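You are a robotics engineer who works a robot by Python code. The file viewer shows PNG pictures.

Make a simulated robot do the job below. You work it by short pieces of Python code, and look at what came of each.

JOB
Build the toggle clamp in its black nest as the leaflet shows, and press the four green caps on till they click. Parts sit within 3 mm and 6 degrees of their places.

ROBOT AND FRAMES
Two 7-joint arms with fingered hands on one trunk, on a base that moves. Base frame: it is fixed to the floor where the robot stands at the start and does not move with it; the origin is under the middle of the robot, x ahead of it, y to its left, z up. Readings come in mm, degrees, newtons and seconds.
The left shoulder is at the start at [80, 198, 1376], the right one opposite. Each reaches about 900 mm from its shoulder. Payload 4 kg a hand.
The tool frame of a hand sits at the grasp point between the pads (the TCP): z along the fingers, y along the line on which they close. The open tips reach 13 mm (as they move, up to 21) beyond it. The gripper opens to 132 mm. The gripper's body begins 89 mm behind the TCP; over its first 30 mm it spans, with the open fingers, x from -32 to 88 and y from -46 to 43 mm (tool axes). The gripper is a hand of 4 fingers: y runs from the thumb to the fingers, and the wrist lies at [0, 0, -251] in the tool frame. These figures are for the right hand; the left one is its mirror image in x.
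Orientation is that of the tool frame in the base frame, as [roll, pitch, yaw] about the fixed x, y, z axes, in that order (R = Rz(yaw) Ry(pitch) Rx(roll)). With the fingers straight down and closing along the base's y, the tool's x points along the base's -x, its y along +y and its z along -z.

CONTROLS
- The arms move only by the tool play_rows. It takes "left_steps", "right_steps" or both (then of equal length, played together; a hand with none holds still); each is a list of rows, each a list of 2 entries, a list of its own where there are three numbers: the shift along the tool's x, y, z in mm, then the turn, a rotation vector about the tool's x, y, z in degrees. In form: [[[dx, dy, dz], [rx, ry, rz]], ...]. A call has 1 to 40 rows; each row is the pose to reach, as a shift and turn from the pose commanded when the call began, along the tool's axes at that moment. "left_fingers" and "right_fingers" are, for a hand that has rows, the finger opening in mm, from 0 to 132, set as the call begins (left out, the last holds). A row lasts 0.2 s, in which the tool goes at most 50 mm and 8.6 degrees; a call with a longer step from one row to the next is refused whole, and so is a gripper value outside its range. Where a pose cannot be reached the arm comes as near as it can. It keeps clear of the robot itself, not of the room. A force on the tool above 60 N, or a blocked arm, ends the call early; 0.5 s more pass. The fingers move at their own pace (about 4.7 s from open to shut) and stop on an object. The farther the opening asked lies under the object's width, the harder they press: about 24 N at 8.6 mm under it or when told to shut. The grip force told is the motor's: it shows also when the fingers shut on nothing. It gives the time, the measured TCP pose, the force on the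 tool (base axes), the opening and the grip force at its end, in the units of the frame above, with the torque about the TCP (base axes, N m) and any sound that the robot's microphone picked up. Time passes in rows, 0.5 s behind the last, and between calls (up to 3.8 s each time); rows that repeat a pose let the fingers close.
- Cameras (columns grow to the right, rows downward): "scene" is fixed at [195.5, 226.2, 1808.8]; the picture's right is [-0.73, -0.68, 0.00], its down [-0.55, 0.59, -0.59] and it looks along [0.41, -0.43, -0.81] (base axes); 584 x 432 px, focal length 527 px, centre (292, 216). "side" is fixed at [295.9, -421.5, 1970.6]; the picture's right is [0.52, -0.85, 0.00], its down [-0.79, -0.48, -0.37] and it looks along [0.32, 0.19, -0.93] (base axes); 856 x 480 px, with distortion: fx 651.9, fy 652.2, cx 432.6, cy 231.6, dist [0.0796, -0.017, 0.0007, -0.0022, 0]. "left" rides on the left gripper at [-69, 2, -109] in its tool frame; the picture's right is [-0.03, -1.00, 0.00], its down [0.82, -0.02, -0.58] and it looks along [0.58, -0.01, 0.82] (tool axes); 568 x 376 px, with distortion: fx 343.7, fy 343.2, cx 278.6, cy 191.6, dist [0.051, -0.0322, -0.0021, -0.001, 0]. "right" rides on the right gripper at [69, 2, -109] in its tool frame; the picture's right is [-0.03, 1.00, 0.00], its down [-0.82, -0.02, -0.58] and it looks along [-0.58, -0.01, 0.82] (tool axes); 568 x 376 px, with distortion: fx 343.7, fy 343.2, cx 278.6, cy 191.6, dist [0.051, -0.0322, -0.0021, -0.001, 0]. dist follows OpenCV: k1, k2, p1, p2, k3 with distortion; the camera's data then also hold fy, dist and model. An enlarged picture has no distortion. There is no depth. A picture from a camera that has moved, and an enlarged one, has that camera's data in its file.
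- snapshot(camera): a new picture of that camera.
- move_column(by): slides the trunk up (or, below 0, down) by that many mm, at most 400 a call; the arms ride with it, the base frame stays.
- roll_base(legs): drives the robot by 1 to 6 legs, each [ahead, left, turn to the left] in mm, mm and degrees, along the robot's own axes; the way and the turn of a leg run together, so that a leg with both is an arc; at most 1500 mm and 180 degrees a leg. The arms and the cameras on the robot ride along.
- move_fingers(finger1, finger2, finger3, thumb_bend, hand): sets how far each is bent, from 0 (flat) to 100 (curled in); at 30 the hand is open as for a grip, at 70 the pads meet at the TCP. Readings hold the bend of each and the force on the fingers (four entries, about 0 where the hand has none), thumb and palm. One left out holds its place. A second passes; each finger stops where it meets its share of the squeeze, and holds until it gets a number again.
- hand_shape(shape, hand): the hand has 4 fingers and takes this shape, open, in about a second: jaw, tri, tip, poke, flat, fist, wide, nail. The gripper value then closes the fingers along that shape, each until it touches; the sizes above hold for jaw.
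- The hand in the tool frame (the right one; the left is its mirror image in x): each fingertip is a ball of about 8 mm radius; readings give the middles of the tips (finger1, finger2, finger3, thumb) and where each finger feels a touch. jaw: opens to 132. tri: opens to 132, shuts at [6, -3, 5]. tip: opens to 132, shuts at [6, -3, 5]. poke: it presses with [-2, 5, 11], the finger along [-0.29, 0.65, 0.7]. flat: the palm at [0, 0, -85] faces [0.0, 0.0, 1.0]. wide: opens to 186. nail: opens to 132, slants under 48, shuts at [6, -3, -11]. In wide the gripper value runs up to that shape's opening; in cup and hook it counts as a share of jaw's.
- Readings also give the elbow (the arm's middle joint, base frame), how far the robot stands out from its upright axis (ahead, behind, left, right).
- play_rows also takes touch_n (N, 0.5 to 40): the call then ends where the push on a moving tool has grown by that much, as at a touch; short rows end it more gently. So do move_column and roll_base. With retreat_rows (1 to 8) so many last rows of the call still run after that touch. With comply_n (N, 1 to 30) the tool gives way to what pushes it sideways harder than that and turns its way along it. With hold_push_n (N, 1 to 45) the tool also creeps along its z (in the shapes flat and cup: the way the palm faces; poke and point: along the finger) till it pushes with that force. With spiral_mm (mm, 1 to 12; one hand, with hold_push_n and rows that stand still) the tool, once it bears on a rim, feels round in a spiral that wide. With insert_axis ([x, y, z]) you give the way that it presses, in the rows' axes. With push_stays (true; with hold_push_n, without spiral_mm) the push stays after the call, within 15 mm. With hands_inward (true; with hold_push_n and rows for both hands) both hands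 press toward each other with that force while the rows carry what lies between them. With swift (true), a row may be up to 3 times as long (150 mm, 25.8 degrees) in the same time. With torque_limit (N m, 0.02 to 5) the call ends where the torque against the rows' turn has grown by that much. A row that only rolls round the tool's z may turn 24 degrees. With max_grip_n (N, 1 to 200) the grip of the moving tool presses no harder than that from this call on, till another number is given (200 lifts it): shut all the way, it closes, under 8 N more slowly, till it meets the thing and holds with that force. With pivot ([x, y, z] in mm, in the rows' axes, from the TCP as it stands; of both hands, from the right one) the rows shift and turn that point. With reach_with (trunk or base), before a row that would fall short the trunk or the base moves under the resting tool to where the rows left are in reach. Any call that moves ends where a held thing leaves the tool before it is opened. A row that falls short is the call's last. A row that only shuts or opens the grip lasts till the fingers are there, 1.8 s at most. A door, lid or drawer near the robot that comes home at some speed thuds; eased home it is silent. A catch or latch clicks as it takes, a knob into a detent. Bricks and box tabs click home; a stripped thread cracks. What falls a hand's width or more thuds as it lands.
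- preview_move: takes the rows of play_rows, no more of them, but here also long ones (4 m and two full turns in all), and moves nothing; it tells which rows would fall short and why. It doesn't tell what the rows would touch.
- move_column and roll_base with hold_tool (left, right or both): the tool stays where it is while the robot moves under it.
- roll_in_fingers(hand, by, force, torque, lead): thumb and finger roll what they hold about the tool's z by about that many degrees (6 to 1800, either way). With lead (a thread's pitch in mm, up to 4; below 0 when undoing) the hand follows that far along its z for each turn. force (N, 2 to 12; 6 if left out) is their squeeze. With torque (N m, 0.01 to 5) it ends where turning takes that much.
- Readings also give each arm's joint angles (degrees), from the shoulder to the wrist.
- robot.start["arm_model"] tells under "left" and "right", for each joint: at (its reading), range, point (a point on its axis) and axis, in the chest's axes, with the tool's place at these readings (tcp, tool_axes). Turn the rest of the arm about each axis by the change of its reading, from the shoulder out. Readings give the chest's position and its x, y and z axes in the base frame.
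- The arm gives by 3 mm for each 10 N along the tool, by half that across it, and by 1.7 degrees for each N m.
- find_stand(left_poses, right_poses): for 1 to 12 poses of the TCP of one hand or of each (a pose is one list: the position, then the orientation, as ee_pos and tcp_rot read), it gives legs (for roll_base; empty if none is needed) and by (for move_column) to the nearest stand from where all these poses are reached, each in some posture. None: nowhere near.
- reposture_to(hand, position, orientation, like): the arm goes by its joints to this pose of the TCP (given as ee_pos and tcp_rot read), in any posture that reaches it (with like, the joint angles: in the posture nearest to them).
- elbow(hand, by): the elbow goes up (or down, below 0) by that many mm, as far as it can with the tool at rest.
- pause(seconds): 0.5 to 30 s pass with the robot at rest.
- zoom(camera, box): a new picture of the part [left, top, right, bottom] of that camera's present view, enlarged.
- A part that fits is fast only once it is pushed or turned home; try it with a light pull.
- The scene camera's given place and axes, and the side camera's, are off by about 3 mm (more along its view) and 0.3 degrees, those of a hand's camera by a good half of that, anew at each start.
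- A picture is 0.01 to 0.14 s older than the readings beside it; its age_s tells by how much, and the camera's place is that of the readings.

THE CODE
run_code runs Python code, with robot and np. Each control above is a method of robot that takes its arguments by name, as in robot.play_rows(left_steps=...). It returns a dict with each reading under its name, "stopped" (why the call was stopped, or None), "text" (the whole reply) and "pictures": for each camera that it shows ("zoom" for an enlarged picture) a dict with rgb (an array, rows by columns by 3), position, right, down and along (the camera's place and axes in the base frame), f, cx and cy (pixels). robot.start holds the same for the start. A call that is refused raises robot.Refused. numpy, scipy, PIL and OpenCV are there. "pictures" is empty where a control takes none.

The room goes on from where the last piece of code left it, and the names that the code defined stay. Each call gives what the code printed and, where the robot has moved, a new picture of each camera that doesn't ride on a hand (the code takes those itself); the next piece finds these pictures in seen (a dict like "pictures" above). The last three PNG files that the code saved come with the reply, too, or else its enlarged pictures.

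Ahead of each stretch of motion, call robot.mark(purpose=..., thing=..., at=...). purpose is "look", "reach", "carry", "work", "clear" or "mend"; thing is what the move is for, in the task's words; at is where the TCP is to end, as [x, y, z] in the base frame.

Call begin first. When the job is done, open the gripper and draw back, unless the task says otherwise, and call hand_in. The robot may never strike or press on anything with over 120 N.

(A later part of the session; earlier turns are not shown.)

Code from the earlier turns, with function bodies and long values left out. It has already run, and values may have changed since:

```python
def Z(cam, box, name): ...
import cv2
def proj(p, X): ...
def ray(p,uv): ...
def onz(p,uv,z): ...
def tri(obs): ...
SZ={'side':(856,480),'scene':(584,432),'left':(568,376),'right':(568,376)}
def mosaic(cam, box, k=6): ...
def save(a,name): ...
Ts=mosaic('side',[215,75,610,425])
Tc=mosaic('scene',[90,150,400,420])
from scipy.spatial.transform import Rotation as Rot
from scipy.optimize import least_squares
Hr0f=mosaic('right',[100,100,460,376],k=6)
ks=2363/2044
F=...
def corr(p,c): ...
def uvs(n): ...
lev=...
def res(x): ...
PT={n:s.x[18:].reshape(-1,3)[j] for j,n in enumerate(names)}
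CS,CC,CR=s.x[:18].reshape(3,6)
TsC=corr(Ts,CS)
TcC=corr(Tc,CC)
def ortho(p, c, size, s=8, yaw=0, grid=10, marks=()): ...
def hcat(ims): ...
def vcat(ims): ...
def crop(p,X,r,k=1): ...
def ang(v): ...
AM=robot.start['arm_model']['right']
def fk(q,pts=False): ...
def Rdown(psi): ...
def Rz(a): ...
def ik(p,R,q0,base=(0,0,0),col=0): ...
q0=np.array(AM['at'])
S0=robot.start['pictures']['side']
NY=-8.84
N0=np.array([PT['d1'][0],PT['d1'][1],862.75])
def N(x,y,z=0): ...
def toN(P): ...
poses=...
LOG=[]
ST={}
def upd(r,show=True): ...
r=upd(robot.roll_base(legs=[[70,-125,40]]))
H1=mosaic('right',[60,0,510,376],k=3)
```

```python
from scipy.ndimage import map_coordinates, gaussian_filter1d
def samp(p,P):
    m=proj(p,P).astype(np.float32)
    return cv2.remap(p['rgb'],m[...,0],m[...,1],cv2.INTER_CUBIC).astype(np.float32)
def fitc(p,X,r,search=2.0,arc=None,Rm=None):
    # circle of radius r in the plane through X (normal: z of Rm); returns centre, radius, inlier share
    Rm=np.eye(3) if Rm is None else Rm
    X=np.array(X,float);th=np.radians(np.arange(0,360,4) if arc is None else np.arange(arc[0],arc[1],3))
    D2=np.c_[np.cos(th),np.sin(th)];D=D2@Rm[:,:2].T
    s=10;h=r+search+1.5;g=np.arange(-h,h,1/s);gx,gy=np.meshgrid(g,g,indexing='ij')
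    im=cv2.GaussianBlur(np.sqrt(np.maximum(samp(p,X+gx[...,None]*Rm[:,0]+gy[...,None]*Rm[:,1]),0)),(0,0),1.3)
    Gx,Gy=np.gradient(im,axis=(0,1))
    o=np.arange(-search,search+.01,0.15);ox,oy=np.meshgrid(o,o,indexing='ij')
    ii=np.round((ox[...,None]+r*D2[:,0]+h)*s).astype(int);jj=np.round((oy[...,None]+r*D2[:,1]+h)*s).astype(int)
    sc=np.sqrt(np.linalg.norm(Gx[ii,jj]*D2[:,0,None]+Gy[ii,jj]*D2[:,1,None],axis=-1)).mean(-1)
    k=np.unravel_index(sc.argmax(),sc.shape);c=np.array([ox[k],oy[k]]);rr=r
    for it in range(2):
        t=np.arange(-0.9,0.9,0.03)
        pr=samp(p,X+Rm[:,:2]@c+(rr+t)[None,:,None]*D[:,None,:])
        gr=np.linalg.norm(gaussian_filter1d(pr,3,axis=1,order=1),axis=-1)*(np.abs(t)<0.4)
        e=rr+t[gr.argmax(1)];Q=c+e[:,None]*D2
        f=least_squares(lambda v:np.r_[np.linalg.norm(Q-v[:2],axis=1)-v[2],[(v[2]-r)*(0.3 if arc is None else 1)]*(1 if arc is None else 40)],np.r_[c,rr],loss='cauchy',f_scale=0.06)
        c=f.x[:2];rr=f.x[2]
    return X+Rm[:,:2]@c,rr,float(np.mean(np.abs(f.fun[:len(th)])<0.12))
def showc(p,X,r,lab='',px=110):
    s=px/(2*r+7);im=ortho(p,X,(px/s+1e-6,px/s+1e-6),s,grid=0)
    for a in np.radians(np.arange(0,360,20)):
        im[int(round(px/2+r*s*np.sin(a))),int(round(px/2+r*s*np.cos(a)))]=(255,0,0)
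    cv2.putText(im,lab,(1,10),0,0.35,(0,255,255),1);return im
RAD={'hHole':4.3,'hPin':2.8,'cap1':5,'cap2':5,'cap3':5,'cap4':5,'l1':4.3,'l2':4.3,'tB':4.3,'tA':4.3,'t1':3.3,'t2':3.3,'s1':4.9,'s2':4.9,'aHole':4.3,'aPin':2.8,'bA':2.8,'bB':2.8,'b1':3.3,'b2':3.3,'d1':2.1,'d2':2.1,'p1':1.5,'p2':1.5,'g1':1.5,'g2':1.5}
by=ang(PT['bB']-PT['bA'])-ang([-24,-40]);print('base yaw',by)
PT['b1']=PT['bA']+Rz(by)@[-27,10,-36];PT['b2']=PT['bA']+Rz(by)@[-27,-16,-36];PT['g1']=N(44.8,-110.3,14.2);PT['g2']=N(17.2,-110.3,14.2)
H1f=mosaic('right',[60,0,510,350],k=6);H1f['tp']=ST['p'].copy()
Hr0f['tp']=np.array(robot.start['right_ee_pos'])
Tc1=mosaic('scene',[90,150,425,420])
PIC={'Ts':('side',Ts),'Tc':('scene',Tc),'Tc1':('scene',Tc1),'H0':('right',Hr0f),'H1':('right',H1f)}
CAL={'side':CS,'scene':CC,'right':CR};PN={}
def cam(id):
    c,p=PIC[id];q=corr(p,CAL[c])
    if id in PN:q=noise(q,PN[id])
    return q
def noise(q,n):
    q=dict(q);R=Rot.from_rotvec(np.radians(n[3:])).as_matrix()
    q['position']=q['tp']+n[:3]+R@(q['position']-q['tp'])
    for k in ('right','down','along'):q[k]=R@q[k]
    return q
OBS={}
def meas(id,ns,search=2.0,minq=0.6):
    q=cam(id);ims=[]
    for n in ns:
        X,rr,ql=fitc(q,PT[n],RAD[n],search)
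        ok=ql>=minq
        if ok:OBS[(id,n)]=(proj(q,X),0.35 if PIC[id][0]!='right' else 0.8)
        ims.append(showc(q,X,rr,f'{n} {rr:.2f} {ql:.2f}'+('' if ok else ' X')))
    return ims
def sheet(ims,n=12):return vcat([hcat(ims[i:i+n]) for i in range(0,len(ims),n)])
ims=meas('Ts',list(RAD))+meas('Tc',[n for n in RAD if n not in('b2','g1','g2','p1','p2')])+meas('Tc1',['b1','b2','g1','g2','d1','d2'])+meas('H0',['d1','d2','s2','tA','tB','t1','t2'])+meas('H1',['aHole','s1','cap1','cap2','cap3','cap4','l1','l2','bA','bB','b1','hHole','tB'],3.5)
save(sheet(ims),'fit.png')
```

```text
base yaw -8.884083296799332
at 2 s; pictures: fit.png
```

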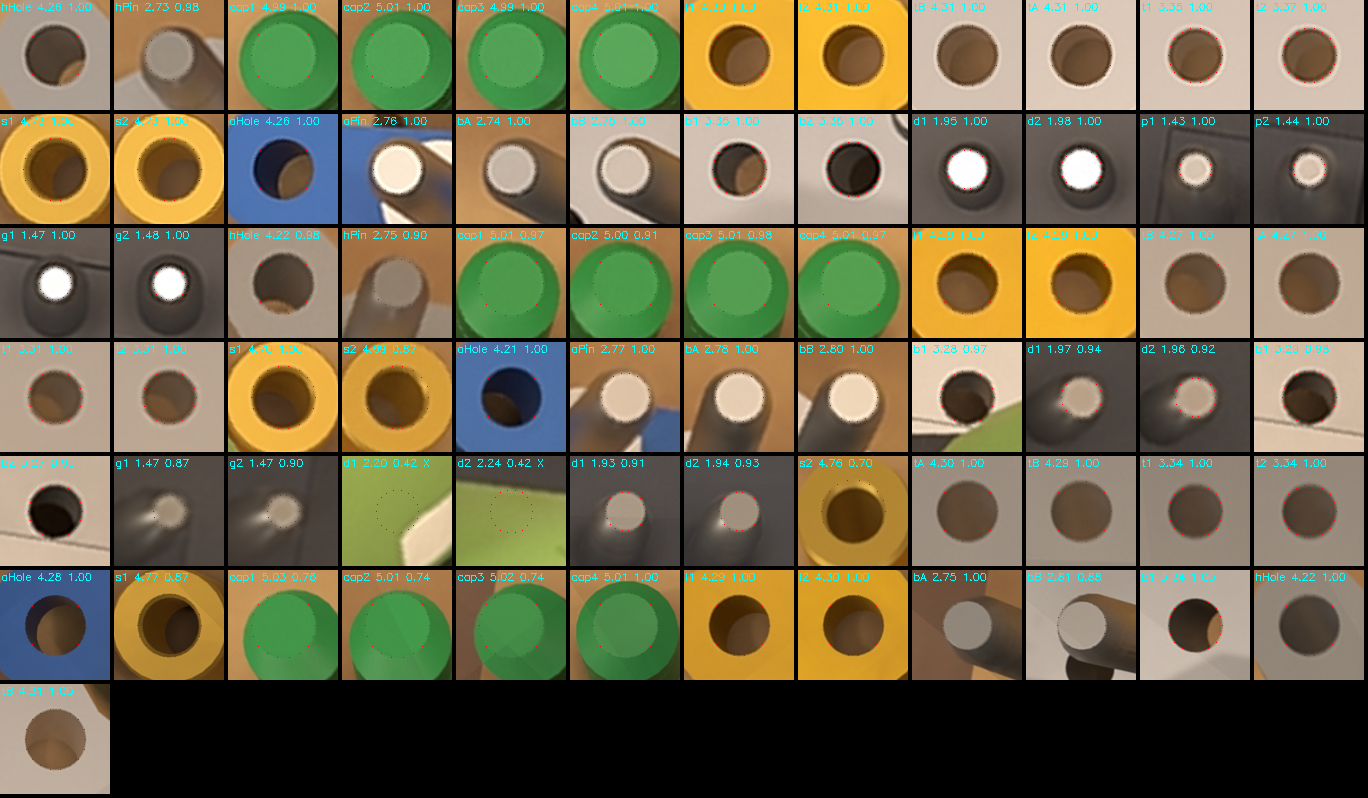

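```python
RAD.update(s1=4.75,s2=4.75,d1=1.96,d2=1.96,bA=2.77,bB=2.77,aPin=2.77,hPin=2.77)
for n in F:
    for id,u in zip(('Ts','Tc'),uvs(n)):
        if u is not None and (id,n) not in OBS:OBS[(id,n)]=(np.array(u,float),1.2)
LEV=[g for g in lev]+[['b1','b2'],['g1','g2'],['p1','p2']]
DIST=[('tA','tB',46.648),('bA','bB',46.648),('hHole','hPin',76),('aHole','aPin',40.2)]
def bundle(show=True):
    ns=sorted({n for _,n in OBS});hp=[i for i in PIC if PIC[i][0]=='right' and any(k[0]==i for k in OBS)]
    ids=[i for i in PIC if any(k[0]==i for k in OBS)]
    by={i:[k for k in OBS if k[0]==i] for i in ids}
    IX={i:[ns.index(k[1]) for k in by[i]] for i in ids};UV={i:np.array([OBS[k][0] for k in by[i]]) for i in ids};SG={i:np.array([OBS[k][1] for k in by[i]])[:,None] for i in ids}
    P0=np.array([PT[n] for n in ns]);o=18+6*len(hp)
    def res(x):
        CAL['side'],CAL['scene'],CAL['right']=x[:18].reshape(3,6).copy()
        for j,i in enumerate(hp):PN[i]=x[18+6*j:24+6*j].copy()
        X=x[o:].reshape(-1,3)
        r=[((proj(cam(i),X[IX[i]])-UV[i])/SG[i]).ravel() for i in ids]
        r+=[x[:12]/np.array([3,3,5,.3,.3,.3]*2),x[12:18]/np.array([1.7,1.7,2.5,.17,.17,.17]),x[18:o]/np.tile([.2,.2,.2,.05,.05,.05],len(hp)),(X-P0).ravel()/30]
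        for g in LEV:
            z=X[[ns.index(n) for n in g],2];r.append((z-z.mean())/0.15)
        r.append([(np.linalg.norm((X[ns.index(a)]-X[ns.index(b)])[:2])-d)/0.1 for a,b,d in DIST])
        return np.concatenate(r)
    x0=np.r_[CAL['side'],CAL['scene'],CAL['right'],np.concatenate([PN.get(i,np.zeros(6)) for i in hp]),P0.ravel()]
    s=least_squares(res,x0,loss='soft_l1',f_scale=2,max_nfev=25);res(s.x)
    sd=np.sqrt(np.diag(np.linalg.inv(s.jac.T@s.jac)))
    for j,n in enumerate(ns):PT[n]=s.x[o:].reshape(-1,3)[j].copy()
    if show:
        print('rms',np.sqrt(np.mean(s.fun**2)).round(2),'max',np.abs(s.fun).max().round(1),'hand cal',CAL['right'],'+-',sd[12:18]);print({i:PN[i] for i in hp[-3:]})
bundle();print(CAL)
for n in RAD:print(n,PT[n],end='; ')
def psi_of(R):return (ang(R[:,0])-20)%360+20
def rows_to(poses,ref=None):
    p,R=(ST['p'],ST['R']) if ref is None else ref;out=[]
    for P,Q in poses:
        out.append([[float(v) for v in R.T@(np.array(P)-p)],[float(v) for v in np.degrees(Rot.from_matrix(R.T@Q).as_rotvec())]])
    return out
def path(wps,R1=None,v=40,w=7.5,blend=30,acc=14,rot=(0,1),dpsi=None):
    # rounded way through wps; the turn to R1 runs over the share rot of the time
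    p0,R0=ST['p'],ST['R'];R1=R0 if R1 is None else R1
    W=[p0]+[np.array(x,float) for x in wps];pts=[W[0]]
    for i in range(1,len(W)-1):
        a=W[i]-W[i-1];b=W[i+1]-W[i];la=np.linalg.norm(a);lb=np.linalg.norm(b)
        A=W[i]-a/la*min(blend,la*0.5);B=W[i]+b/lb*min(blend,lb*0.5)
        pts+=[(1-t)**2*A+2*t*(1-t)*W[i]+t*t*B for t in np.linspace(0,1,15)]
    pts=np.array(pts+[W[-1]]);S=np.r_[0,np.cumsum(np.linalg.norm(np.diff(pts,axis=0),axis=1))];L=S[-1]
    d=psi_of(R1)-psi_of(R0) if dpsi is None else dpsi
    rest=Rot.from_matrix((Rz(d)@R0).T@R1).as_rotvec()
    def prof(n,k):
        u=np.minimum(1,np.minimum(np.arange(n)+.6,n-np.arange(n)-.4)/k);return np.cumsum(u)/u.sum()
    for n in range(1,200):
        s=prof(n,max(1,v/acc));i0=int(round(rot[0]*n));i1=max(i0+1,int(round(rot[1]*n)));i1=min(i1,n);i0=min(i0,i1-1)
        t=np.r_[np.zeros(i0),prof(i1-i0,2),np.ones(n-i1)]
        ds=np.diff(np.r_[0,s])*L
        if ds.max()<=v and ds[0]<=acc*0.7 and np.diff(np.r_[0,t]).max()*(abs(d)+np.degrees(np.linalg.norm(rest)))<=w:break
    return [(np.array([np.interp(si*L,S,pts[:,k]) for k in range(3)]),Rz(d*ti)@R0@Rot.from_rotvec(rest*ti).as_matrix()) for si,ti in zip(s,t)]
def play(poses,fingers=None,check=True,show=True,**kw):
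    rows=rows_to(poses)
    if check and len(rows)>3:
        pv=robot.preview_move(right_steps=rows);ST['pv']=pv;print('preview:',pv['text'][:300])
    if fingers is not None:kw['right_fingers']=fingers
    r=upd(robot.play_rows(right_steps=rows,**kw),show)
    print('rows',len(rows),'stopped',r['stopped'],'err',ST['p']-poses[-1][0],np.degrees(Rot.from_matrix(ST['R']@poses[-1][1].T).as_rotvec()))
    return r
def hand(id,box=[130,40,440,376],k=4):
    p=mosaic('right',box,k);p['tp']=ST['p'].copy();p['tR']=ST['R'].copy();PIC[id]=('right',p);return cam(id)
def fixed(id,c,X,k=6):
    W,H=SZ[c];u=proj(corr(robot.start['pictures'][c],CAL[c]),X);w=W/k/2;h=H/k/2
    u=np.clip(u,[w,h],[W-w,H-h])
    p=mosaic(c,[u[0]-w,u[1]-h,u[0]+w-1e-6,u[1]+h-1e-6],6);PIC[id]=(c,p);return cam(id)
by=ang(PT['bB']-PT['bA'])-ang([-24,-40]);print(by,ang(PT['b2']-PT['b1'])+90)
G=PT['b1']+Rz(by)@[-14.7,-14,0];print(G)
ps=path([[G[0],G[1],975],[G[0],G[1],935]],Rdown(270+by));pv=robot.preview_move(right_steps=rows_to(ps));print(len(ps),pv)
o=PT['b1']+Rz(by)@[0,-30,0]
save(vcat([hcat([ortho(cam(i),o+[0,0,dz],(100,60),6,yaw=by) for i in ('Tc1','H1')]) for dz in (0,20)]),'o3.png')
```

```text
rms 0.2 max 1.0 hand cal [ 1.62 -0.53  0.33 -0.   -0.03  0.01] +- [0.71 1.09 1.55 0.08 0.09 0.1 ]
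{'H0': array([ 0.03,  0.03, -0.08, -0.01,  0.03,  0.01]), 'H1': array([-0.02, -0.03,  0.08,  0.03, -0.01, -0.01])}
{'side': array([-1.41, -0.28, -1.54, -0.27, -0.03,  0.03]), 'scene': array([ 1.31, -0.56,  0.47,  0.11, -0.14, -0.01]), 'right': array([ 1.62, -0.53,  0.33, -0.  , -0.03,  0.01])}
hHole [827.3   84.07 870.41]; hPin [815.68   8.95 885.7 ]; cap1 [717.83  75.41 863.11]; cap2 [730.35 -30.11 863.11]; cap3 [629.63 128.26 863.12]; cap4 [600.62 -45.87 863.16]; l1 [609.18  31.99 854.66]; l2 [593.99 -13.58 854.68]; tB [ 671.1  -104.25  854.75]; tA [ 646.61 -143.98  854.76]; t1 [ 673.48 -154.34  854.74]; t2 [ 673.81 -128.31  854.74]; s1 [535.88  18.19 858.89]; s2 [ 601.25 -146.82  858.92]; aHole [536.52 -33.81 868.81]; aPin [534.36 -73.96 894.21]; bA [570.15  97.76 910.23]; bB [540.28  61.92 910.3 ]; b1 [544.96 111.77 874.71]; b2 [540.98  86.07 874.73]; d1 [ 504.17 -303.25  870.45]; d2 [ 500.17 -329.    870.45]; p1 [ 690.18 -366.78  887.95]; p2 [ 685.36 -397.89  887.97]; g1 [ 531.48 -418.96  880.06]; g2 [ 504.39 -414.75  880.07]; -8.849411749722037 -8.80723238976438
[528.28 100.2  874.71]
8 {'stopped': None, 'text': 'every row is in reach\nright fingertips at the last pose, as now bent (base frame): [[450.0, 94.0, 930.0], [456.0, 129.0, 930.0], [602.0, 107.0, 930.0], [597.0, 71.0, 930.0]]', 'every row is in reach': '', 'right fingertips at the last pose, as now bent (base frame)': [[450.0, 94.0, 930.0], [456.0, 129.0, 930.0], [602.0, 107.0, 930.0], [597.0, 71.0, 930.0]], 'pictures': {}}
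at 2 s; pictures: scene, side, o3.png
```

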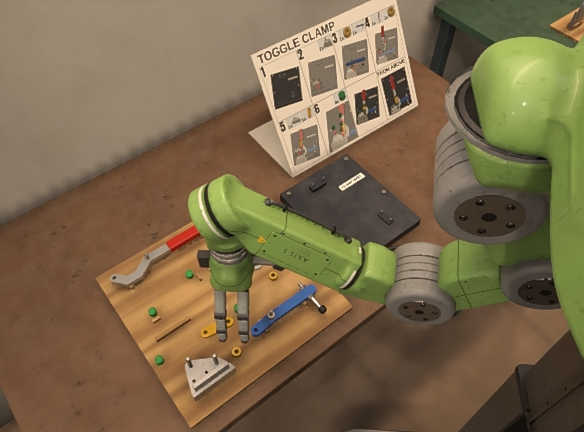

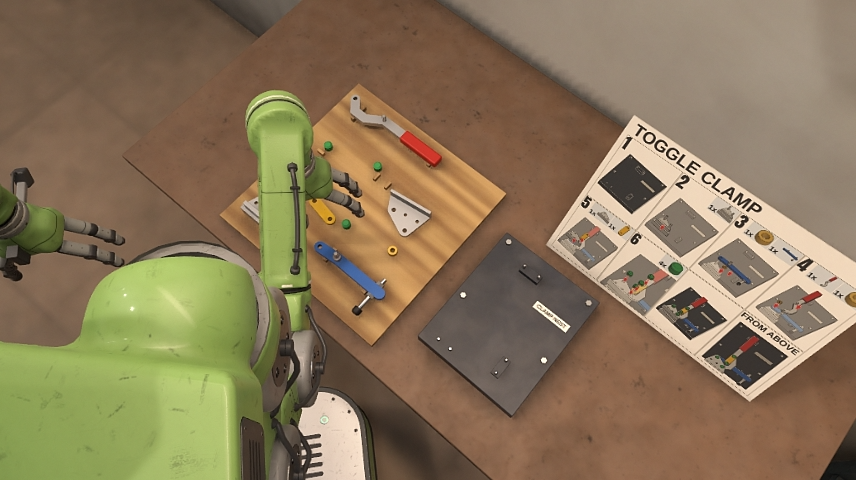

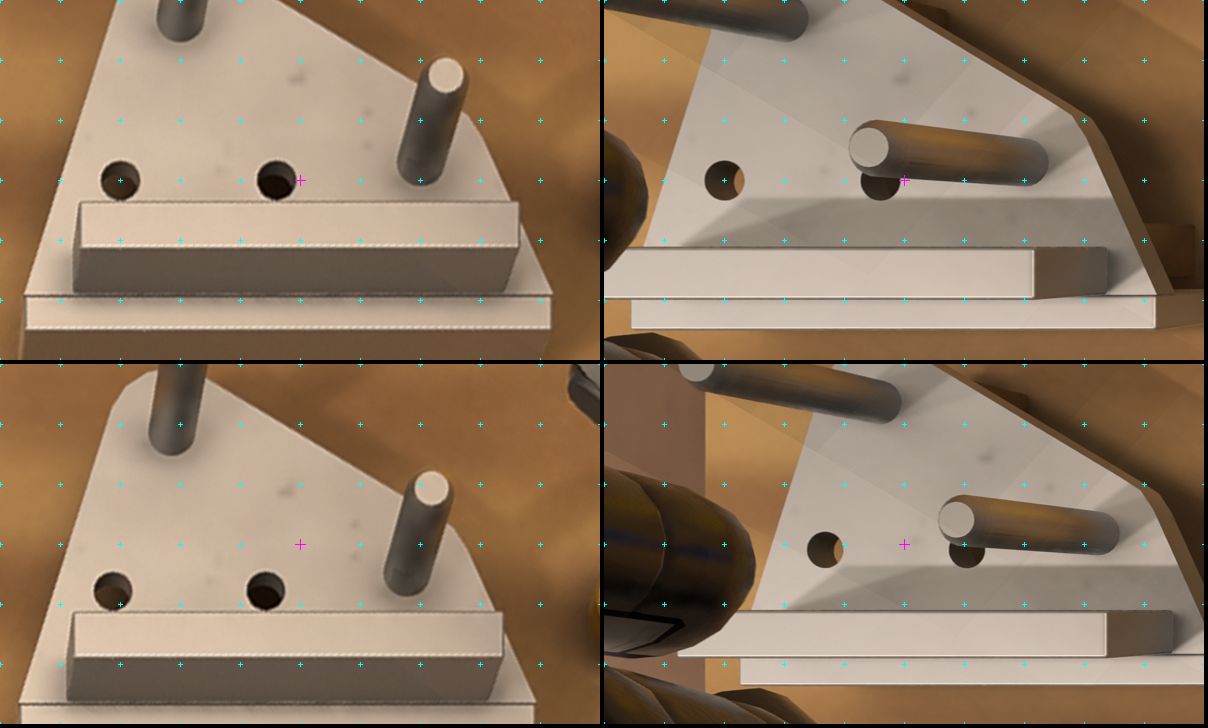

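```python
by=-8.83;NY=-8.83
G=PT['b1']+Rz(by)@[-15,-14,0]
robot.mark(purpose='reach',thing='grey base plate with two pins',at=[float(G[0]),float(G[1]),892])
r=play(path([[G[0],G[1],975],[G[0],G[1],935]],Rdown(270+by),v=14,acc=6),fingers=24)
q=hand('H2');c=fixed('C2','scene',ST['p']+[0,0,0])
print(robot.snapshot(camera='right').keys())
save(hcat([cv2.resize(q['rgb'],None,fx=.6,fy=.6,interpolation=cv2.INTER_AREA),c['rgb']]),'v.png')
```

```text
preview: every row is in reach
right fingertips at the last pose, as now bent (base frame): [[450.0, 94.0, 930.0], [456.0, 129.0, 930.0], [602.0, 107.0, 930.0], [596.0, 71.0, 930.0]]
time: 6.0 | ee_pos: [525.6, 100.2, 934.0] | tcp_rot: [-179.9, 0.2, -99.0] | contact_force: [0.8, -0.6, -0.1] | torque: [0.01, -0.04, -0.02] | finger_gap: 24.2 | grasp_force: 0.0 | shape: jaw | bend: [63.0, 63.0, 63.0, 63.0] | finger forces: [0.1, 0.0, 0.0, 0.1, 0.0, 0.0] | fingertips: [[17.9, 21.0, 4.7], [-17.6, 19.9, 4.9], [-17.7, -20.2, 5.1], [17.6, -20.1, 5.7]] | joint angles: [-11.8, -21.7, 60.8, 70.6, 125.2, 141.2, 5.6] | right joints allow a turn about the tool's z of: [180.0, -190.0]
rows 14 stopped None err [-2.39 -0.04 -1.  ] [ 0.18 -0.13 -0.17]
dict_keys(['stopped', 'text', 'taken', 'pictures'])
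at 6 s; pictures: scene, side, v.png
```

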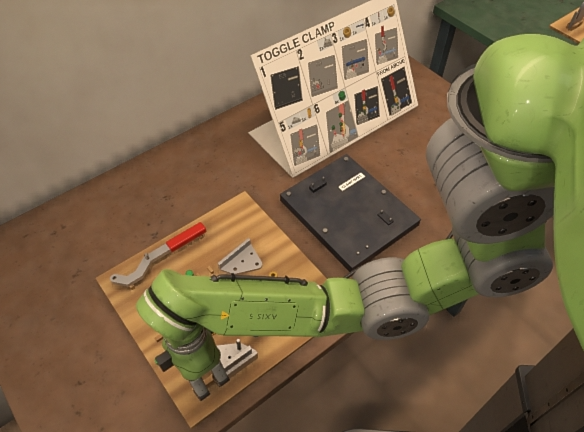

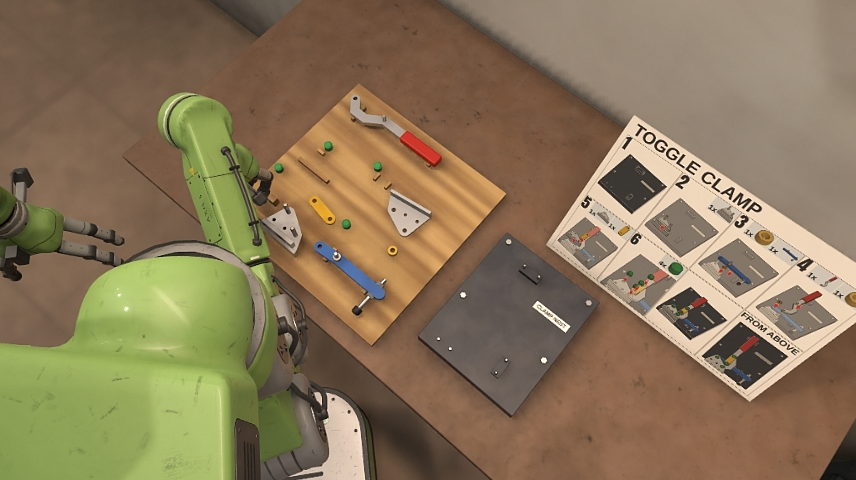

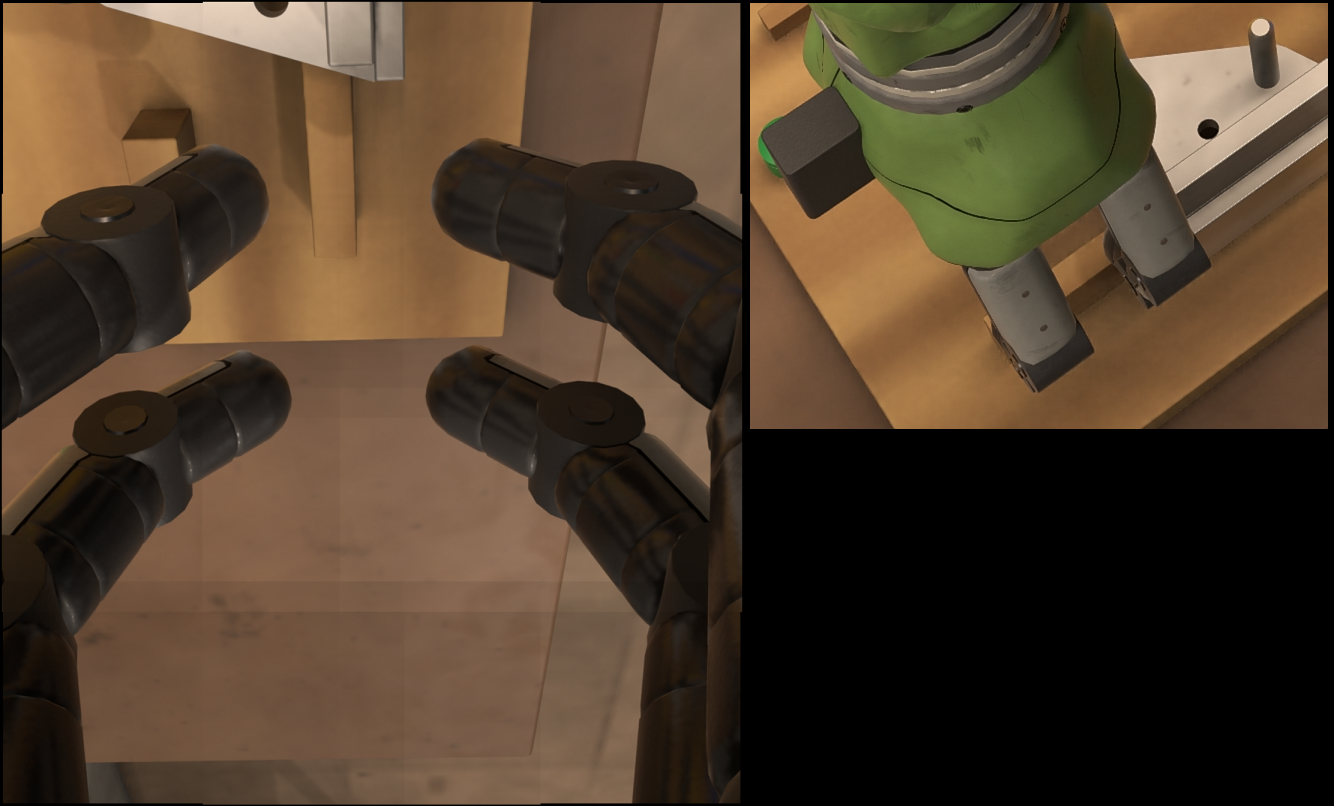

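```python
print(LOG[-1]['text'])
s1_=fixed('S2','side',[545,40,875]);c1_=fixed('C2b','scene',[545,20,875])
top=hand('H2t',[130,0,440,130],4)
save(vcat([hcat([s1_['rgb'],c1_['rgb']]),top['rgb']]),'v.png')
```

```text
time: 6.0
left_ee_pos: [292.1, 248.7, 986.2]
left_tcp_rot: [-180.0, -0.1, -140.3]
left_contact_force: [-0.4, -0.8, 0.1]
left_torque: [0.01, -0.01, -0.03]
left_finger_gap: 131.8
left_grasp_force: 0.0
left_shape: jaw
left_bend: [30.0, 30.0, 30.0, 30.0]
left_finger forces: [0.1, 0.1, 0.0, 0.0, 0.0, 0.0]
left_fingertips: [[-17.7, 74.0, 5.1], [18.1, 73.9, 5.1], [18.2, -74.3, 5.5], [-17.7, -74.3, 5.3]]
left_joint angles: [-11.2, -49.4, 81.6, 81.7, 117.4, 151.0, -141.5]
left_elbow: [36.9, 110.3, 1149.0]
right_ee_pos: [525.6, 100.2, 934.0]
right_tcp_rot: [-179.9, 0.2, -99.0]
right_contact_force: [0.8, -0.6, -0.1]
right_torque: [0.01, -0.04, -0.02]
right_finger_gap: 24.2
right_grasp_force: 0.0
right_shape: jaw
right_bend: [63.0, 63.0, 63.0, 63.0]
right_finger forces: [0.1, 0.0, 0.0, 0.1, 0.0, 0.0]
right_fingertips: [[17.9, 21.0, 4.7], [-17.6, 19.9, 4.9], [-17.7, -20.2, 5.1], [17.6, -20.1, 5.7]]
right_joint angles: [-11.8, -21.7, 60.8, 70.6, 125.2, 141.2, 5.6]
right_elbow: [334.8, -133.6, 1119.0]
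right joints allow a turn about the tool's z of: [180.0, -190.0]
trunk travel left (down, up): [-786.0, 54.0]
robot x, y, heading: [104.3, -91.8, 39.7]
stands out: [506.0, 275.0, 285.0, 278.0]
chest position: [106.1, -90.6, 1379.9]
chest axes: [[0.7694, 0.6388, -0.0013], [-0.6388, 0.7694, -0.0001], [0.0009, 0.0009, 1.0]]
at 6 s; pictures: v.png
```

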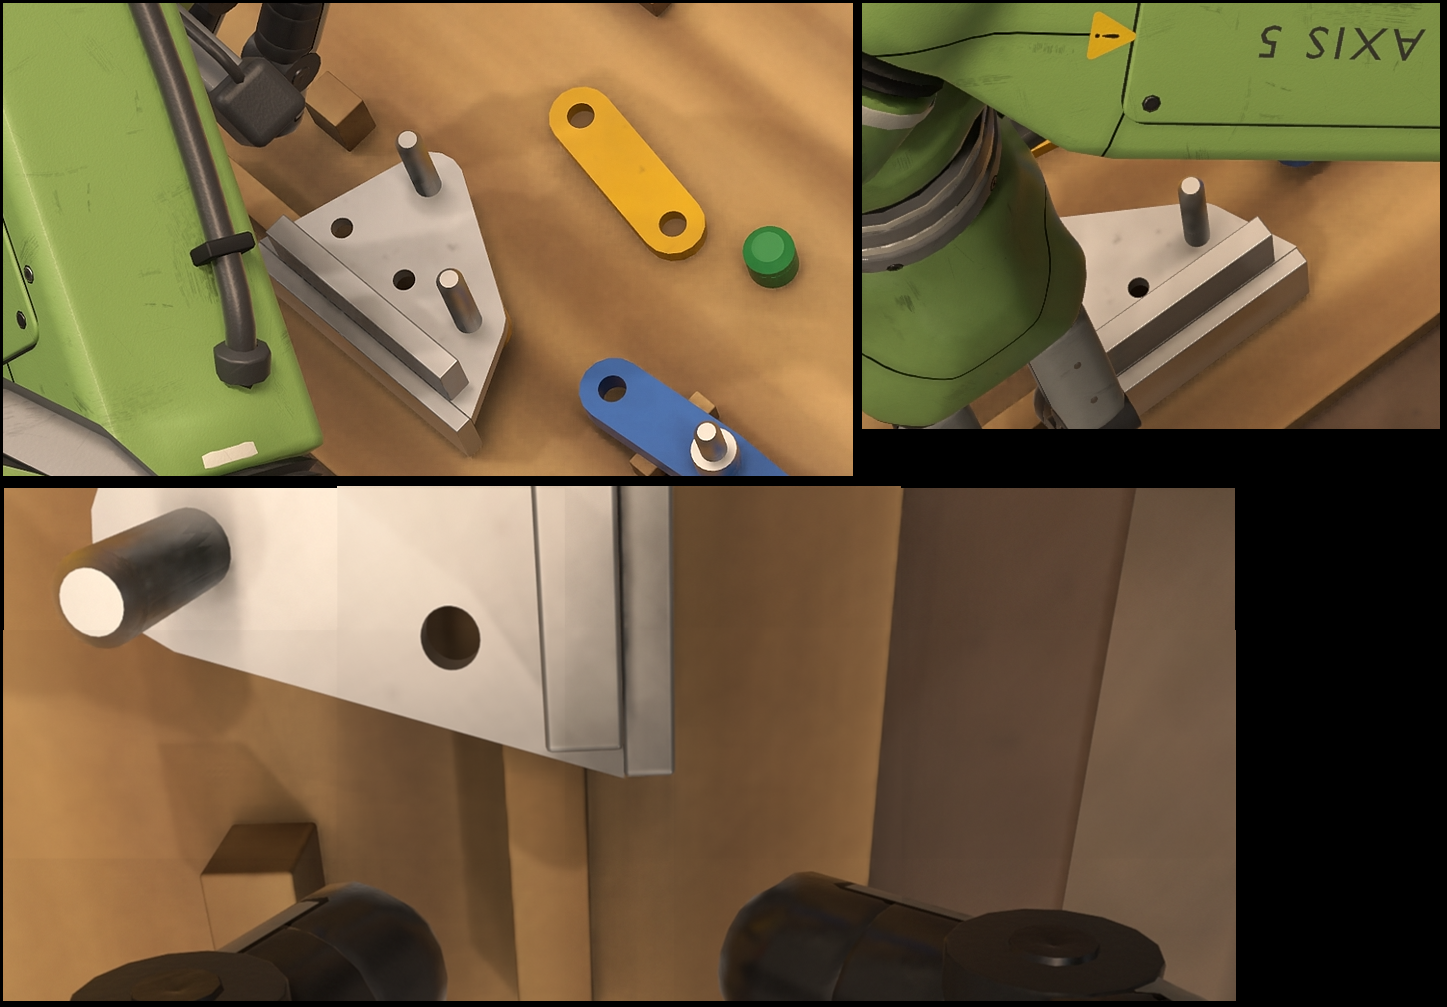

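```python
MOD={'base':{'b1':([0,0,0],3.32),'b2':([0,-26,0],3.32),'A':([27,-10,35.55],2.77),'B':([3,-50,35.55],2.77)},
 'top':{'b1':([0,0,0],3.32),'b2':([0,-26,0],3.32),'A':([27,-10,0],4.3),'B':([3,-50,0],4.3)},
 'arm':{'A':([27,-10,0],4.27),'C':([31,-50,25.45],2.77)},
 'handle':{'B':([3,-50,0],4.27),'D':([79,-50,15.3],2.77)},
 'link':{'C':([31,-50,0],4.3),'D':([79,-50,0],4.3)}}
def solvepose(m,obs,t,R,sig=(30,30,30,20,20,20)):
    def f(x):
        R2=Rot.from_rotvec(np.radians(x[3:])).as_matrix()@R
        r=[]
        for q,n,uv in obs:
            X=t+x[:3]+R2@np.array(MOD[m][n][0],float);r+=list((proj(q,X)-uv)*np.linalg.norm(X-q['position'])/q['f']/0.1)
        return np.r_[r,x/np.array(sig)]
    s=least_squares(f,np.zeros(6),loss='soft_l1',f_scale=3)
    return t+s.x[:3],Rot.from_rotvec(np.radians(s.x[3:])).as_matrix()@R,s.fun[:-6]*0.1
def fitpose(m,views,t,R,search=1.5,sig=(30,30,30,20,20,20),minq=0.55):
    obs=[];ims=[]
    for id,ns in views:
        q=cam(id)
        for n in ns:
            X,rr,ql=fitc(q,t+R@np.array(MOD[m][n][0],float),MOD[m][n][1],search,Rm=R)
            ims.append(showc(q,X,rr,f'{n} {rr:.2f} {ql:.2f}'))
            if ql>=minq:obs.append((q,n,proj(q,X)))
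    t,R,e=solvepose(m,obs,t,R,sig);print(m,'t',t,'rpy',Rot.from_matrix(R).as_euler('xyz',degrees=True),'res',e)
    return t,R,ims
t,R,e=solvepose('base',[(s1_,'A',(407,139)),(s1_,'B',(449,278)),(s1_,'b1',(342,227)),(s1_,'b2',(404,279)),(c1_,'B',(330,185)),(c1_,'b2',(278,287)),(top,'A',(91,118)),(top,'b1',(450,153))],PT['b1']+[0,-50,0],Rz(by))
tb,Rb,ims=fitpose('base',[('S2',['A','B','b1','b2']),('C2b',['B','b2']),('H2t',['A','b1'])],t,R)
print('spacer in plate frame',Rb.T@(PT['s1']-tb))
for c_ in [(-24,16,-24),(-24,-72,-24),(37,-10,-6),(10,-58,-6)]:print(c_,tb+Rb@np.array(c_))
# finger geometry in the tool frame
q=cam('H2')
def ontool(q,uv,x):
    o,d=ray(q,uv);o=q['tR'].T@(o-q['tp']);d=q['tR'].T@d;return o+d*(x-o[0])/d[0]
for uv,x in [((107,210),28),((630,181),28),((124,420),-8),((590,410),-8),((213,200),18),((487,195),18)]:print(ontool(q,np.array(uv)/.6,x))
save(sheet(ims),'v.png')
```

```text
base t [534.72  63.8  875.34] rpy [ 2.07  0.5  -8.04] res [-0.04  0.18  0.04  0.07  0.01  0.22  0.01  0.16  0.12 -0.07  0.22  0.01 -0.23  1.16 -0.44  1.03]
spacer in plate frame [  7.67 -45.56 -14.75]
(-24, 16, -24) [513.11  83.87 852.15]
(-24, -72, -24) [500.79  -3.2  848.96]
(37, -10, -6) [569.94  48.95 868.66]
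(10, -58, -6) [536.48   5.23 867.16]
[ 28.   -27.78 -17.68]
[ 28.    35.14 -13.03]
[ -8.   -33.73 -12.58]
[ -8.    35.27 -12.53]
[ 18.   -19.95   7.07]
[18.   20.89  6.41]
at 6 s; pictures: v.png
```

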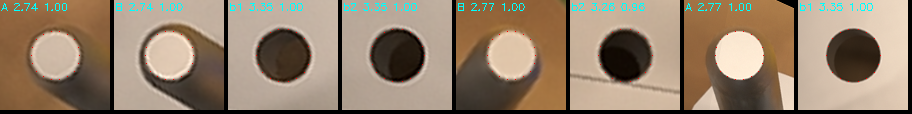

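```python
RIG=[]
def addpart(tag,m,views,t,R,search=2):
    got=set()
    for id,ns in views:
        q=cam(id)
        for n in ns:
            X0=t+R@np.array(MOD[m][n][0],float);X,rr,ql=fitc(q,X0,MOD[m][n][1],search,Rm=R)
            if ql>0.6:OBS[(id,tag+n)]=(proj(q,X),0.35 if PIC[id][0]!='right' else 0.8);PT[tag+n]=X0;RAD[tag+n]=MOD[m][n][1];got.add(n)
    got=sorted(got)
    for i,a in enumerate(got):
        for b in got[:i]:
            e=(tag+a,tag+b,float(np.linalg.norm(np.array(MOD[m][a][0],float)-MOD[m][b][0])))
            if e not in RIG:RIG.append(e)
def bundle(show=True):
    ns=sorted({n for _,n in OBS});hp=[i for i in PIC if PIC[i][0]=='right' and any(k[0]==i for k in OBS)]
    ids=[i for i in PIC if any(k[0]==i for k in OBS)]
    by=dict((i,[k for k in OBS if k[0]==i]) for i in ids)
    IX={i:[ns.index(k[1]) for k in by[i]] for i in ids};UV={i:np.array([OBS[k][0] for k in by[i]]) for i in ids};SG={i:np.array([OBS[k][1] for k in by[i]])[:,None] for i in ids}
    P0=np.array([PT[n] for n in ns]);o=18+6*len(hp)
    def res(x):
        CAL['side'],CAL['scene'],CAL['right']=x[:18].reshape(3,6).copy()
        for j,i in enumerate(hp):PN[i]=x[18+6*j:24+6*j].copy()
        X=x[o:].reshape(-1,3)
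        r=[((proj(cam(i),X[IX[i]])-UV[i])/SG[i]).ravel() for i in ids]
        r+=[x[:12]/np.array([3,3,5,.3,.3,.3]*2),x[12:18]/np.array([1.7,1.7,2.5,.17,.17,.17]),x[18:o]/np.tile([.2,.2,.2,.05,.05,.05],len(hp)),(X-P0).ravel()/30]
        for g in LEV:
            z=X[[ns.index(n) for n in g],2];r.append((z-z.mean())/0.15)
        r.append([(np.linalg.norm((X[ns.index(a)]-X[ns.index(b)])[:2])-d)/0.1 for a,b,d in DIST])
        r.append([(np.linalg.norm((X[ns.index(a)]-X[ns.index(b)]))-d)/0.1 for a,b,d in RIG])
        return np.concatenate(r)
    x0=np.r_[CAL['side'],CAL['scene'],CAL['right'],np.concatenate([PN.get(i,np.zeros(6)) for i in hp]),P0.ravel()]
    s=least_squares(res,x0,loss='soft_l1',f_scale=2,max_nfev=15);res(s.x)
    sd=np.sqrt(np.diag(np.linalg.inv(s.jac.T@s.jac)))
    for j,n in enumerate(ns):PT[n]=s.x[o:].reshape(-1,3)[j].copy()
    if show:
        print('rms',np.sqrt(np.mean(s.fun**2)).round(2),'max',np.abs(s.fun).max().round(1),'hand cal',CAL['right'],'+-',sd[12:18]);print({i:PN[i] for i in hp[-4:]})
V=[('S2',['A','B','b1','b2']),('C2b',['B','b2']),('H2t',['A','b1'])]
addpart('m_','base',V,tb,Rb);meas('S2',['l1','l2','cap4','aHole','aPin'])
bundle()
tb,Rb,ims=fitpose('base',V,tb,Rb)
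def drawtips(q,im=None,tips=None):
    im=q['rgb'].copy() if im is None else im
    for t_ in (ST['r']['right_fingertips'] if tips is None else tips):
        X=q['tp']+q['tR']@np.array(t_);d=X-q['position'];d/=np.linalg.norm(d);a=np.cross(d,[0,0,1.]);a/=np.linalg.norm(a);b=np.cross(d,a)
        for th in np.radians(np.arange(0,360,10)):
            u=proj(q,X+8*(a*np.cos(th)+b*np.sin(th)));cv2.circle(im,(int(u[0]),int(u[1])),1,(255,0,0),-1)
    return im
save(drawtips(cam('H2'))[180:820,200:1000],'v.png')
```

```text
rms 0.22 max 1.3 hand cal [ 0.68 -0.64  0.23 -0.   -0.08  0.03] +- [0.44 1.01 1.44 0.07 0.08 0.1 ]
{'H0': array([ 0.15,  0.06, -0.07, -0.01,  0.01,  0.  ]), 'H1': array([-0.25, -0.19,  0.05,  0.02,  0.01, -0.01]), 'H2t': array([ 0.08,  0.12,  0.01,  0.01, -0.01,  0.  ])}
base t [535.28  62.83 875.29] rpy [ 2.12  0.5  -8.19] res [ 0.    0.06  0.   -0.03  0.01  0.01 -0.03 -0.01 -0.01 -0.04  0.03  0.01  0.04 -0.01 -0.06  0.03]
at 6 s; pictures: v.png
```

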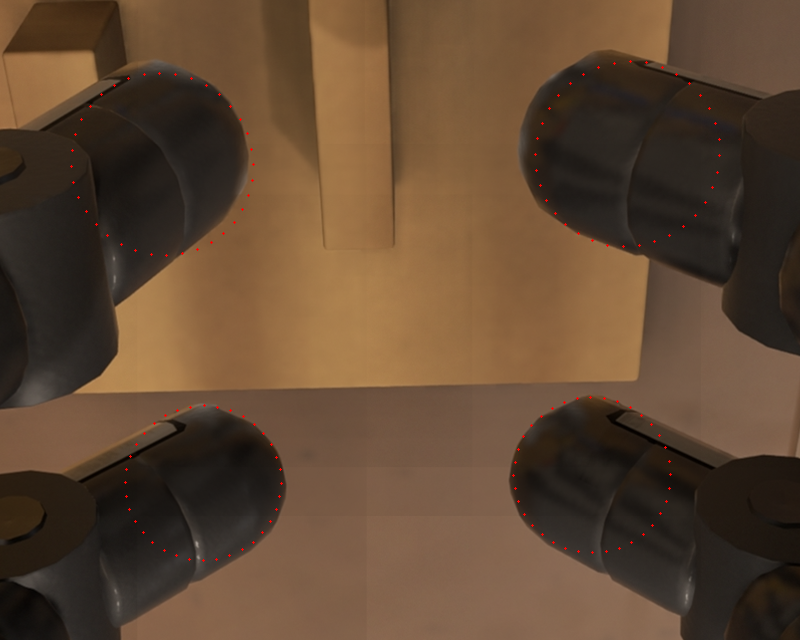

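```python
Rg=Rb@Rdown(270);G=tb+Rb@[-15,-14,19]
robot.mark(purpose='reach',thing='grey base plate with two pins',at=[float(v) for v in G])
r=play(path([G+Rb@[0,0,36],G+Rb@[0,0,20]],Rg,v=14,acc=7,blend=8),fingers=18,show=False)
r=play(path([G],Rg,v=5,acc=5),check=False,touch_n=4)
q=hand('H3',[130,0,440,260],3);c=fixed('C3','scene',ST['p'])
t,R,ims=fitpose('base',[('H3',['b1','b2'])],tb,Rb,sig=(1,1,.1,.1,.1,1))
save(hcat([q['rgb'],c['rgb']]),'v.png')
```

```text
preview: every row is in reach
right fingertips at the last pose, as now bent (base frame): [[497.0, 35.0, 910.0], [502.0, 70.0, 911.0], [541.0, 65.0, 911.0], [536.0, 29.0, 910.0]]
rows 7 stopped None err [ 0.64 -1.65  2.72] [-0.03 -0.09  0.01]
time: 9.9 | ee_pos: [518.8, 51.7, 891.7] | tcp_rot: [179.5, 1.9, -98.1] | contact_force: [-1.0, 0.0, 0.9] | torque: [0.01, -0.01, -0.03] | finger_gap: 17.2 | grasp_force: 0.1 | shape: jaw | bend: [65.0, 65.0, 65.0, 65.0] | finger forces: [0.0, 0.1, 0.0, 0.1, 0.0, 0.1] | fingertips: [[18.6, 17.2, 4.6], [-17.8, 17.3, 5.1], [-17.9, -17.1, 5.0], [17.8, -16.3, 4.6]] | joint angles: [-6.5, -29.3, 54.4, 80.6, 133.4, 131.6, 6.6] | right joints allow a turn about the tool's z of: [180.0, -190.0]
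rows 6 stopped None err [ 0.31  1.29 -2.19] [-0.22  0.03  0.11]
base t [534.97  64.79 875.3 ] rpy [ 2.12  0.5  -8.19] res [-0.01 -0.02]
at 10 s; pictures: scene, side, v.png
```

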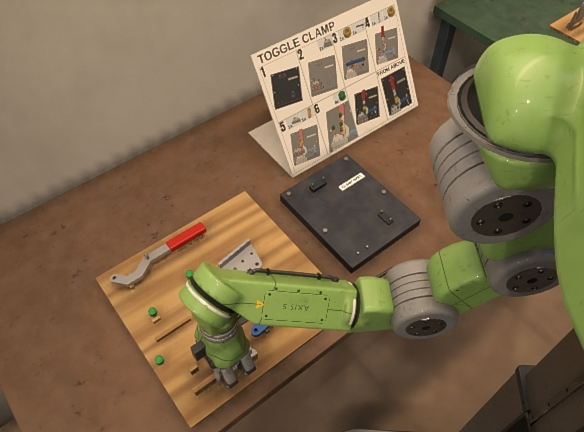

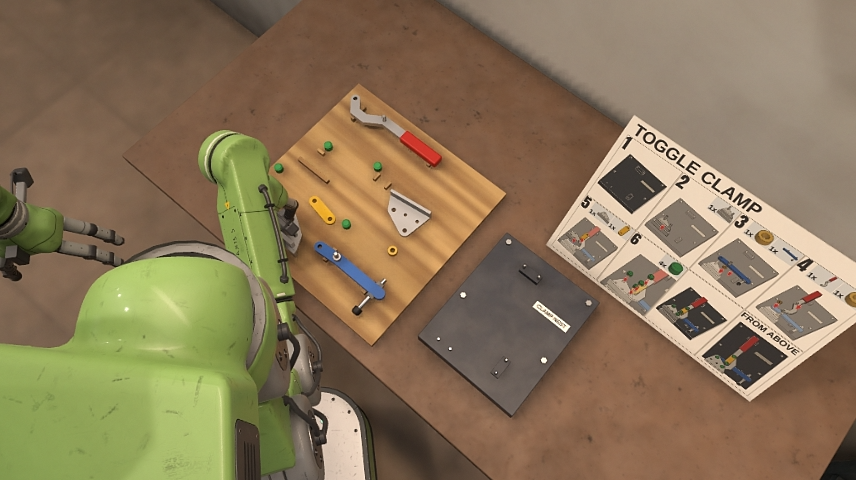

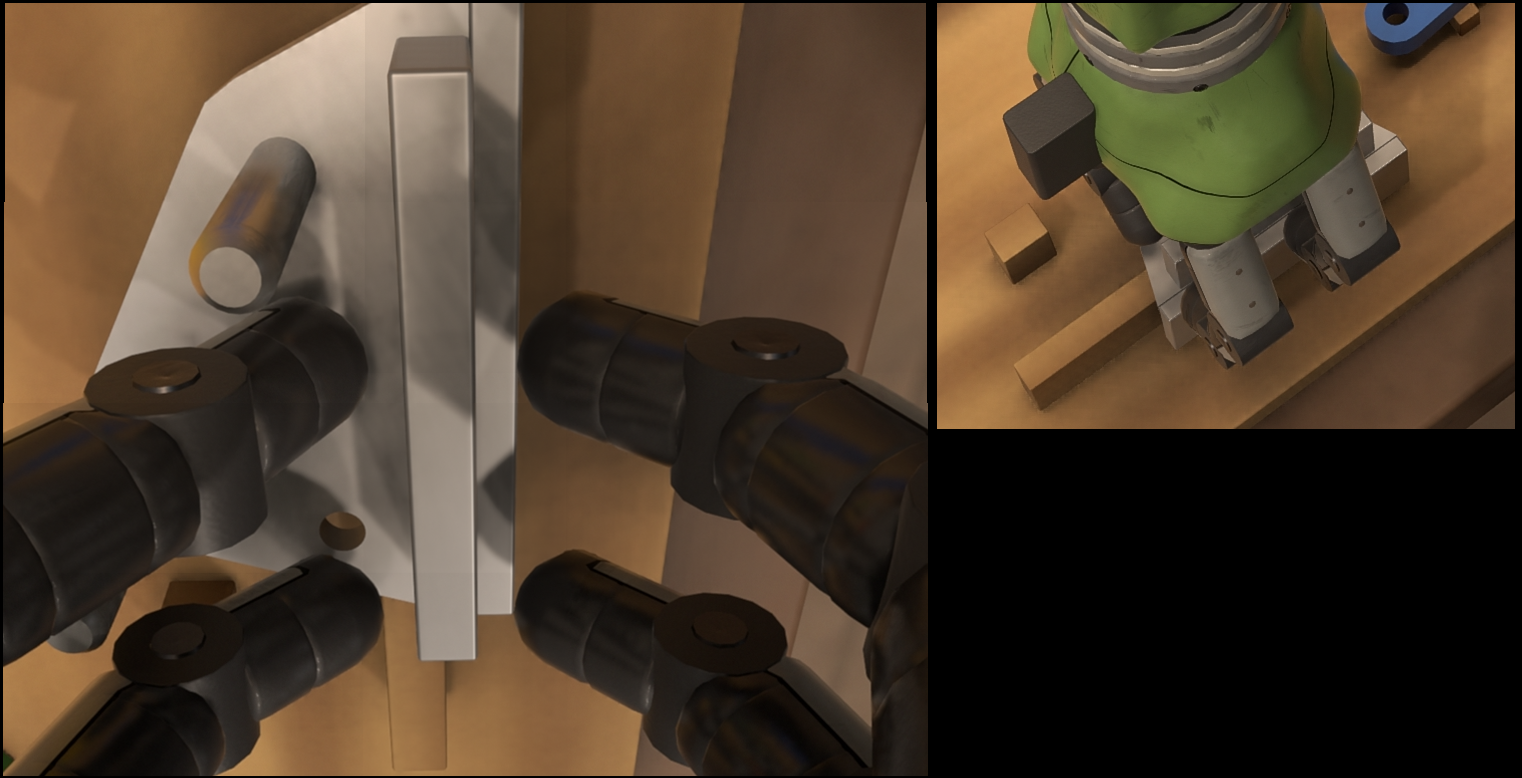

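```python
for id in ['H1','H2','H2t','H3']:
    p=PIC[id][1];tR=p.get('tR',Rot.from_euler('xyz',LOG[0]['right_tcp_rot'],degrees=True).as_matrix())
    print(id,tR.T@(p['position']-p['tp']),Rot.from_matrix(tR.T@np.array([p['right'],p['down'],p['along']]).T).as_euler('xyz',degrees=True),p['age_s'])
for i in range(3):
    p=robot.snapshot(camera='right')['pictures']['right'];print(p['position'],p['along']*100,p['age_s'])
q=hand('H3',[130,0,440,260],3);print(PIC['H3'][1]['position'])
t,R,ims=fitpose('base',[('H3',['b1','B'])],tb,Rb,search=3,sig=(3,3,3,.1,.1,.3))
print(LOG[-2]['text'])
save(sheet(ims),'v.png')
```

```text
H1 [  68.75    1.7  -107.66] [-35.33  -0.08  91.43] 0.04
H2 [  68.79    1.21 -108.94] [-35.21   0.02  91.51] 0.038
H2t [  68.79    1.21 -108.94] [-35.21   0.02  91.51] 0.038
H3 [  67.61    2.65 -110.88] [-35.4   -0.09  91.42] 0.036
[ 507.1  -18.6 1000.3] [  9.37  59.85 -79.56] 0.036
[ 507.1  -18.6 1000.3] [  9.37  59.85 -79.56] 0.036
[ 507.1  -18.6 1000.3] [  9.37  59.85 -79.56] 0.036
[ 507.1  -18.6 1000.3]
base t [534.65  63.9  876.64] rpy [ 2.13  0.49 -8.28] res [ 0.01 -0.01 -0.01  0.01]
time: 8.2
left_ee_pos: [292.2, 248.5, 986.2]
left_tcp_rot: [-180.0, -0.1, -140.3]
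left_contact_force: [-0.4, -0.1, -0.1]
left_torque: [0.02, 0.0, -0.03]
left_finger_gap: 131.8
left_grasp_force: 0.1
left_shape: jaw
left_bend: [30.0, 30.0, 30.0, 30.0]
left_finger forces: [0.0, 0.1, 0.0, 0.1, 0.0, 0.0]
left_fingertips: [[-17.7, 74.0, 5.1], [18.1, 73.9, 5.1], [18.2, -74.3, 5.5], [-17.7, -74.3, 5.3]]
left_joint angles: [-11.2, -49.3, 81.6, 81.6, 117.4, 151.0, -141.5]
left_elbow: [36.9, 110.3, 1149.0]
right_ee_pos: [519.2, 48.0, 916.6]
right_tcp_rot: [179.6, 2.1, -98.2]
right_contact_force: [1.5, -0.4, 0.7]
right_torque: [-0.01, 0.0, 0.0]
right_finger_gap: 17.2
right_grasp_force: 0.0
right_shape: jaw
right_bend: [65.0, 65.0, 65.0, 65.0]
right_finger forces: [0.0, 0.0, 0.2, 0.1, 0.1, 0.0]
right_fingertips: [[18.6, 17.2, 4.6], [-17.8, 17.3, 5.1], [-17.9, -17.1, 5.0], [18.1, -16.5, 5.8]]
right_joint angles: [-6.1, -31.3, 59.1, 80.7, 130.2, 136.5, 2.9]
right_elbow: [306.5, -176.2, 1102.8]
right joints allow a turn about the tool's z of: [190.0, -180.0]
trunk travel left (down, up): [-790.0, 50.0]
robot x, y, heading: [104.3, -91.8, 39.7]
stands out: [467.0, 275.0, 285.0, 275.0]
chest position: [106.0, -91.0, 1379.9]
chest axes: [[0.7694, 0.6388, -0.001], [-0.6388, 0.7694, 0.0001], [0.0008, 0.0006, 1.0]]
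at 10 s; pictures: v.png
```

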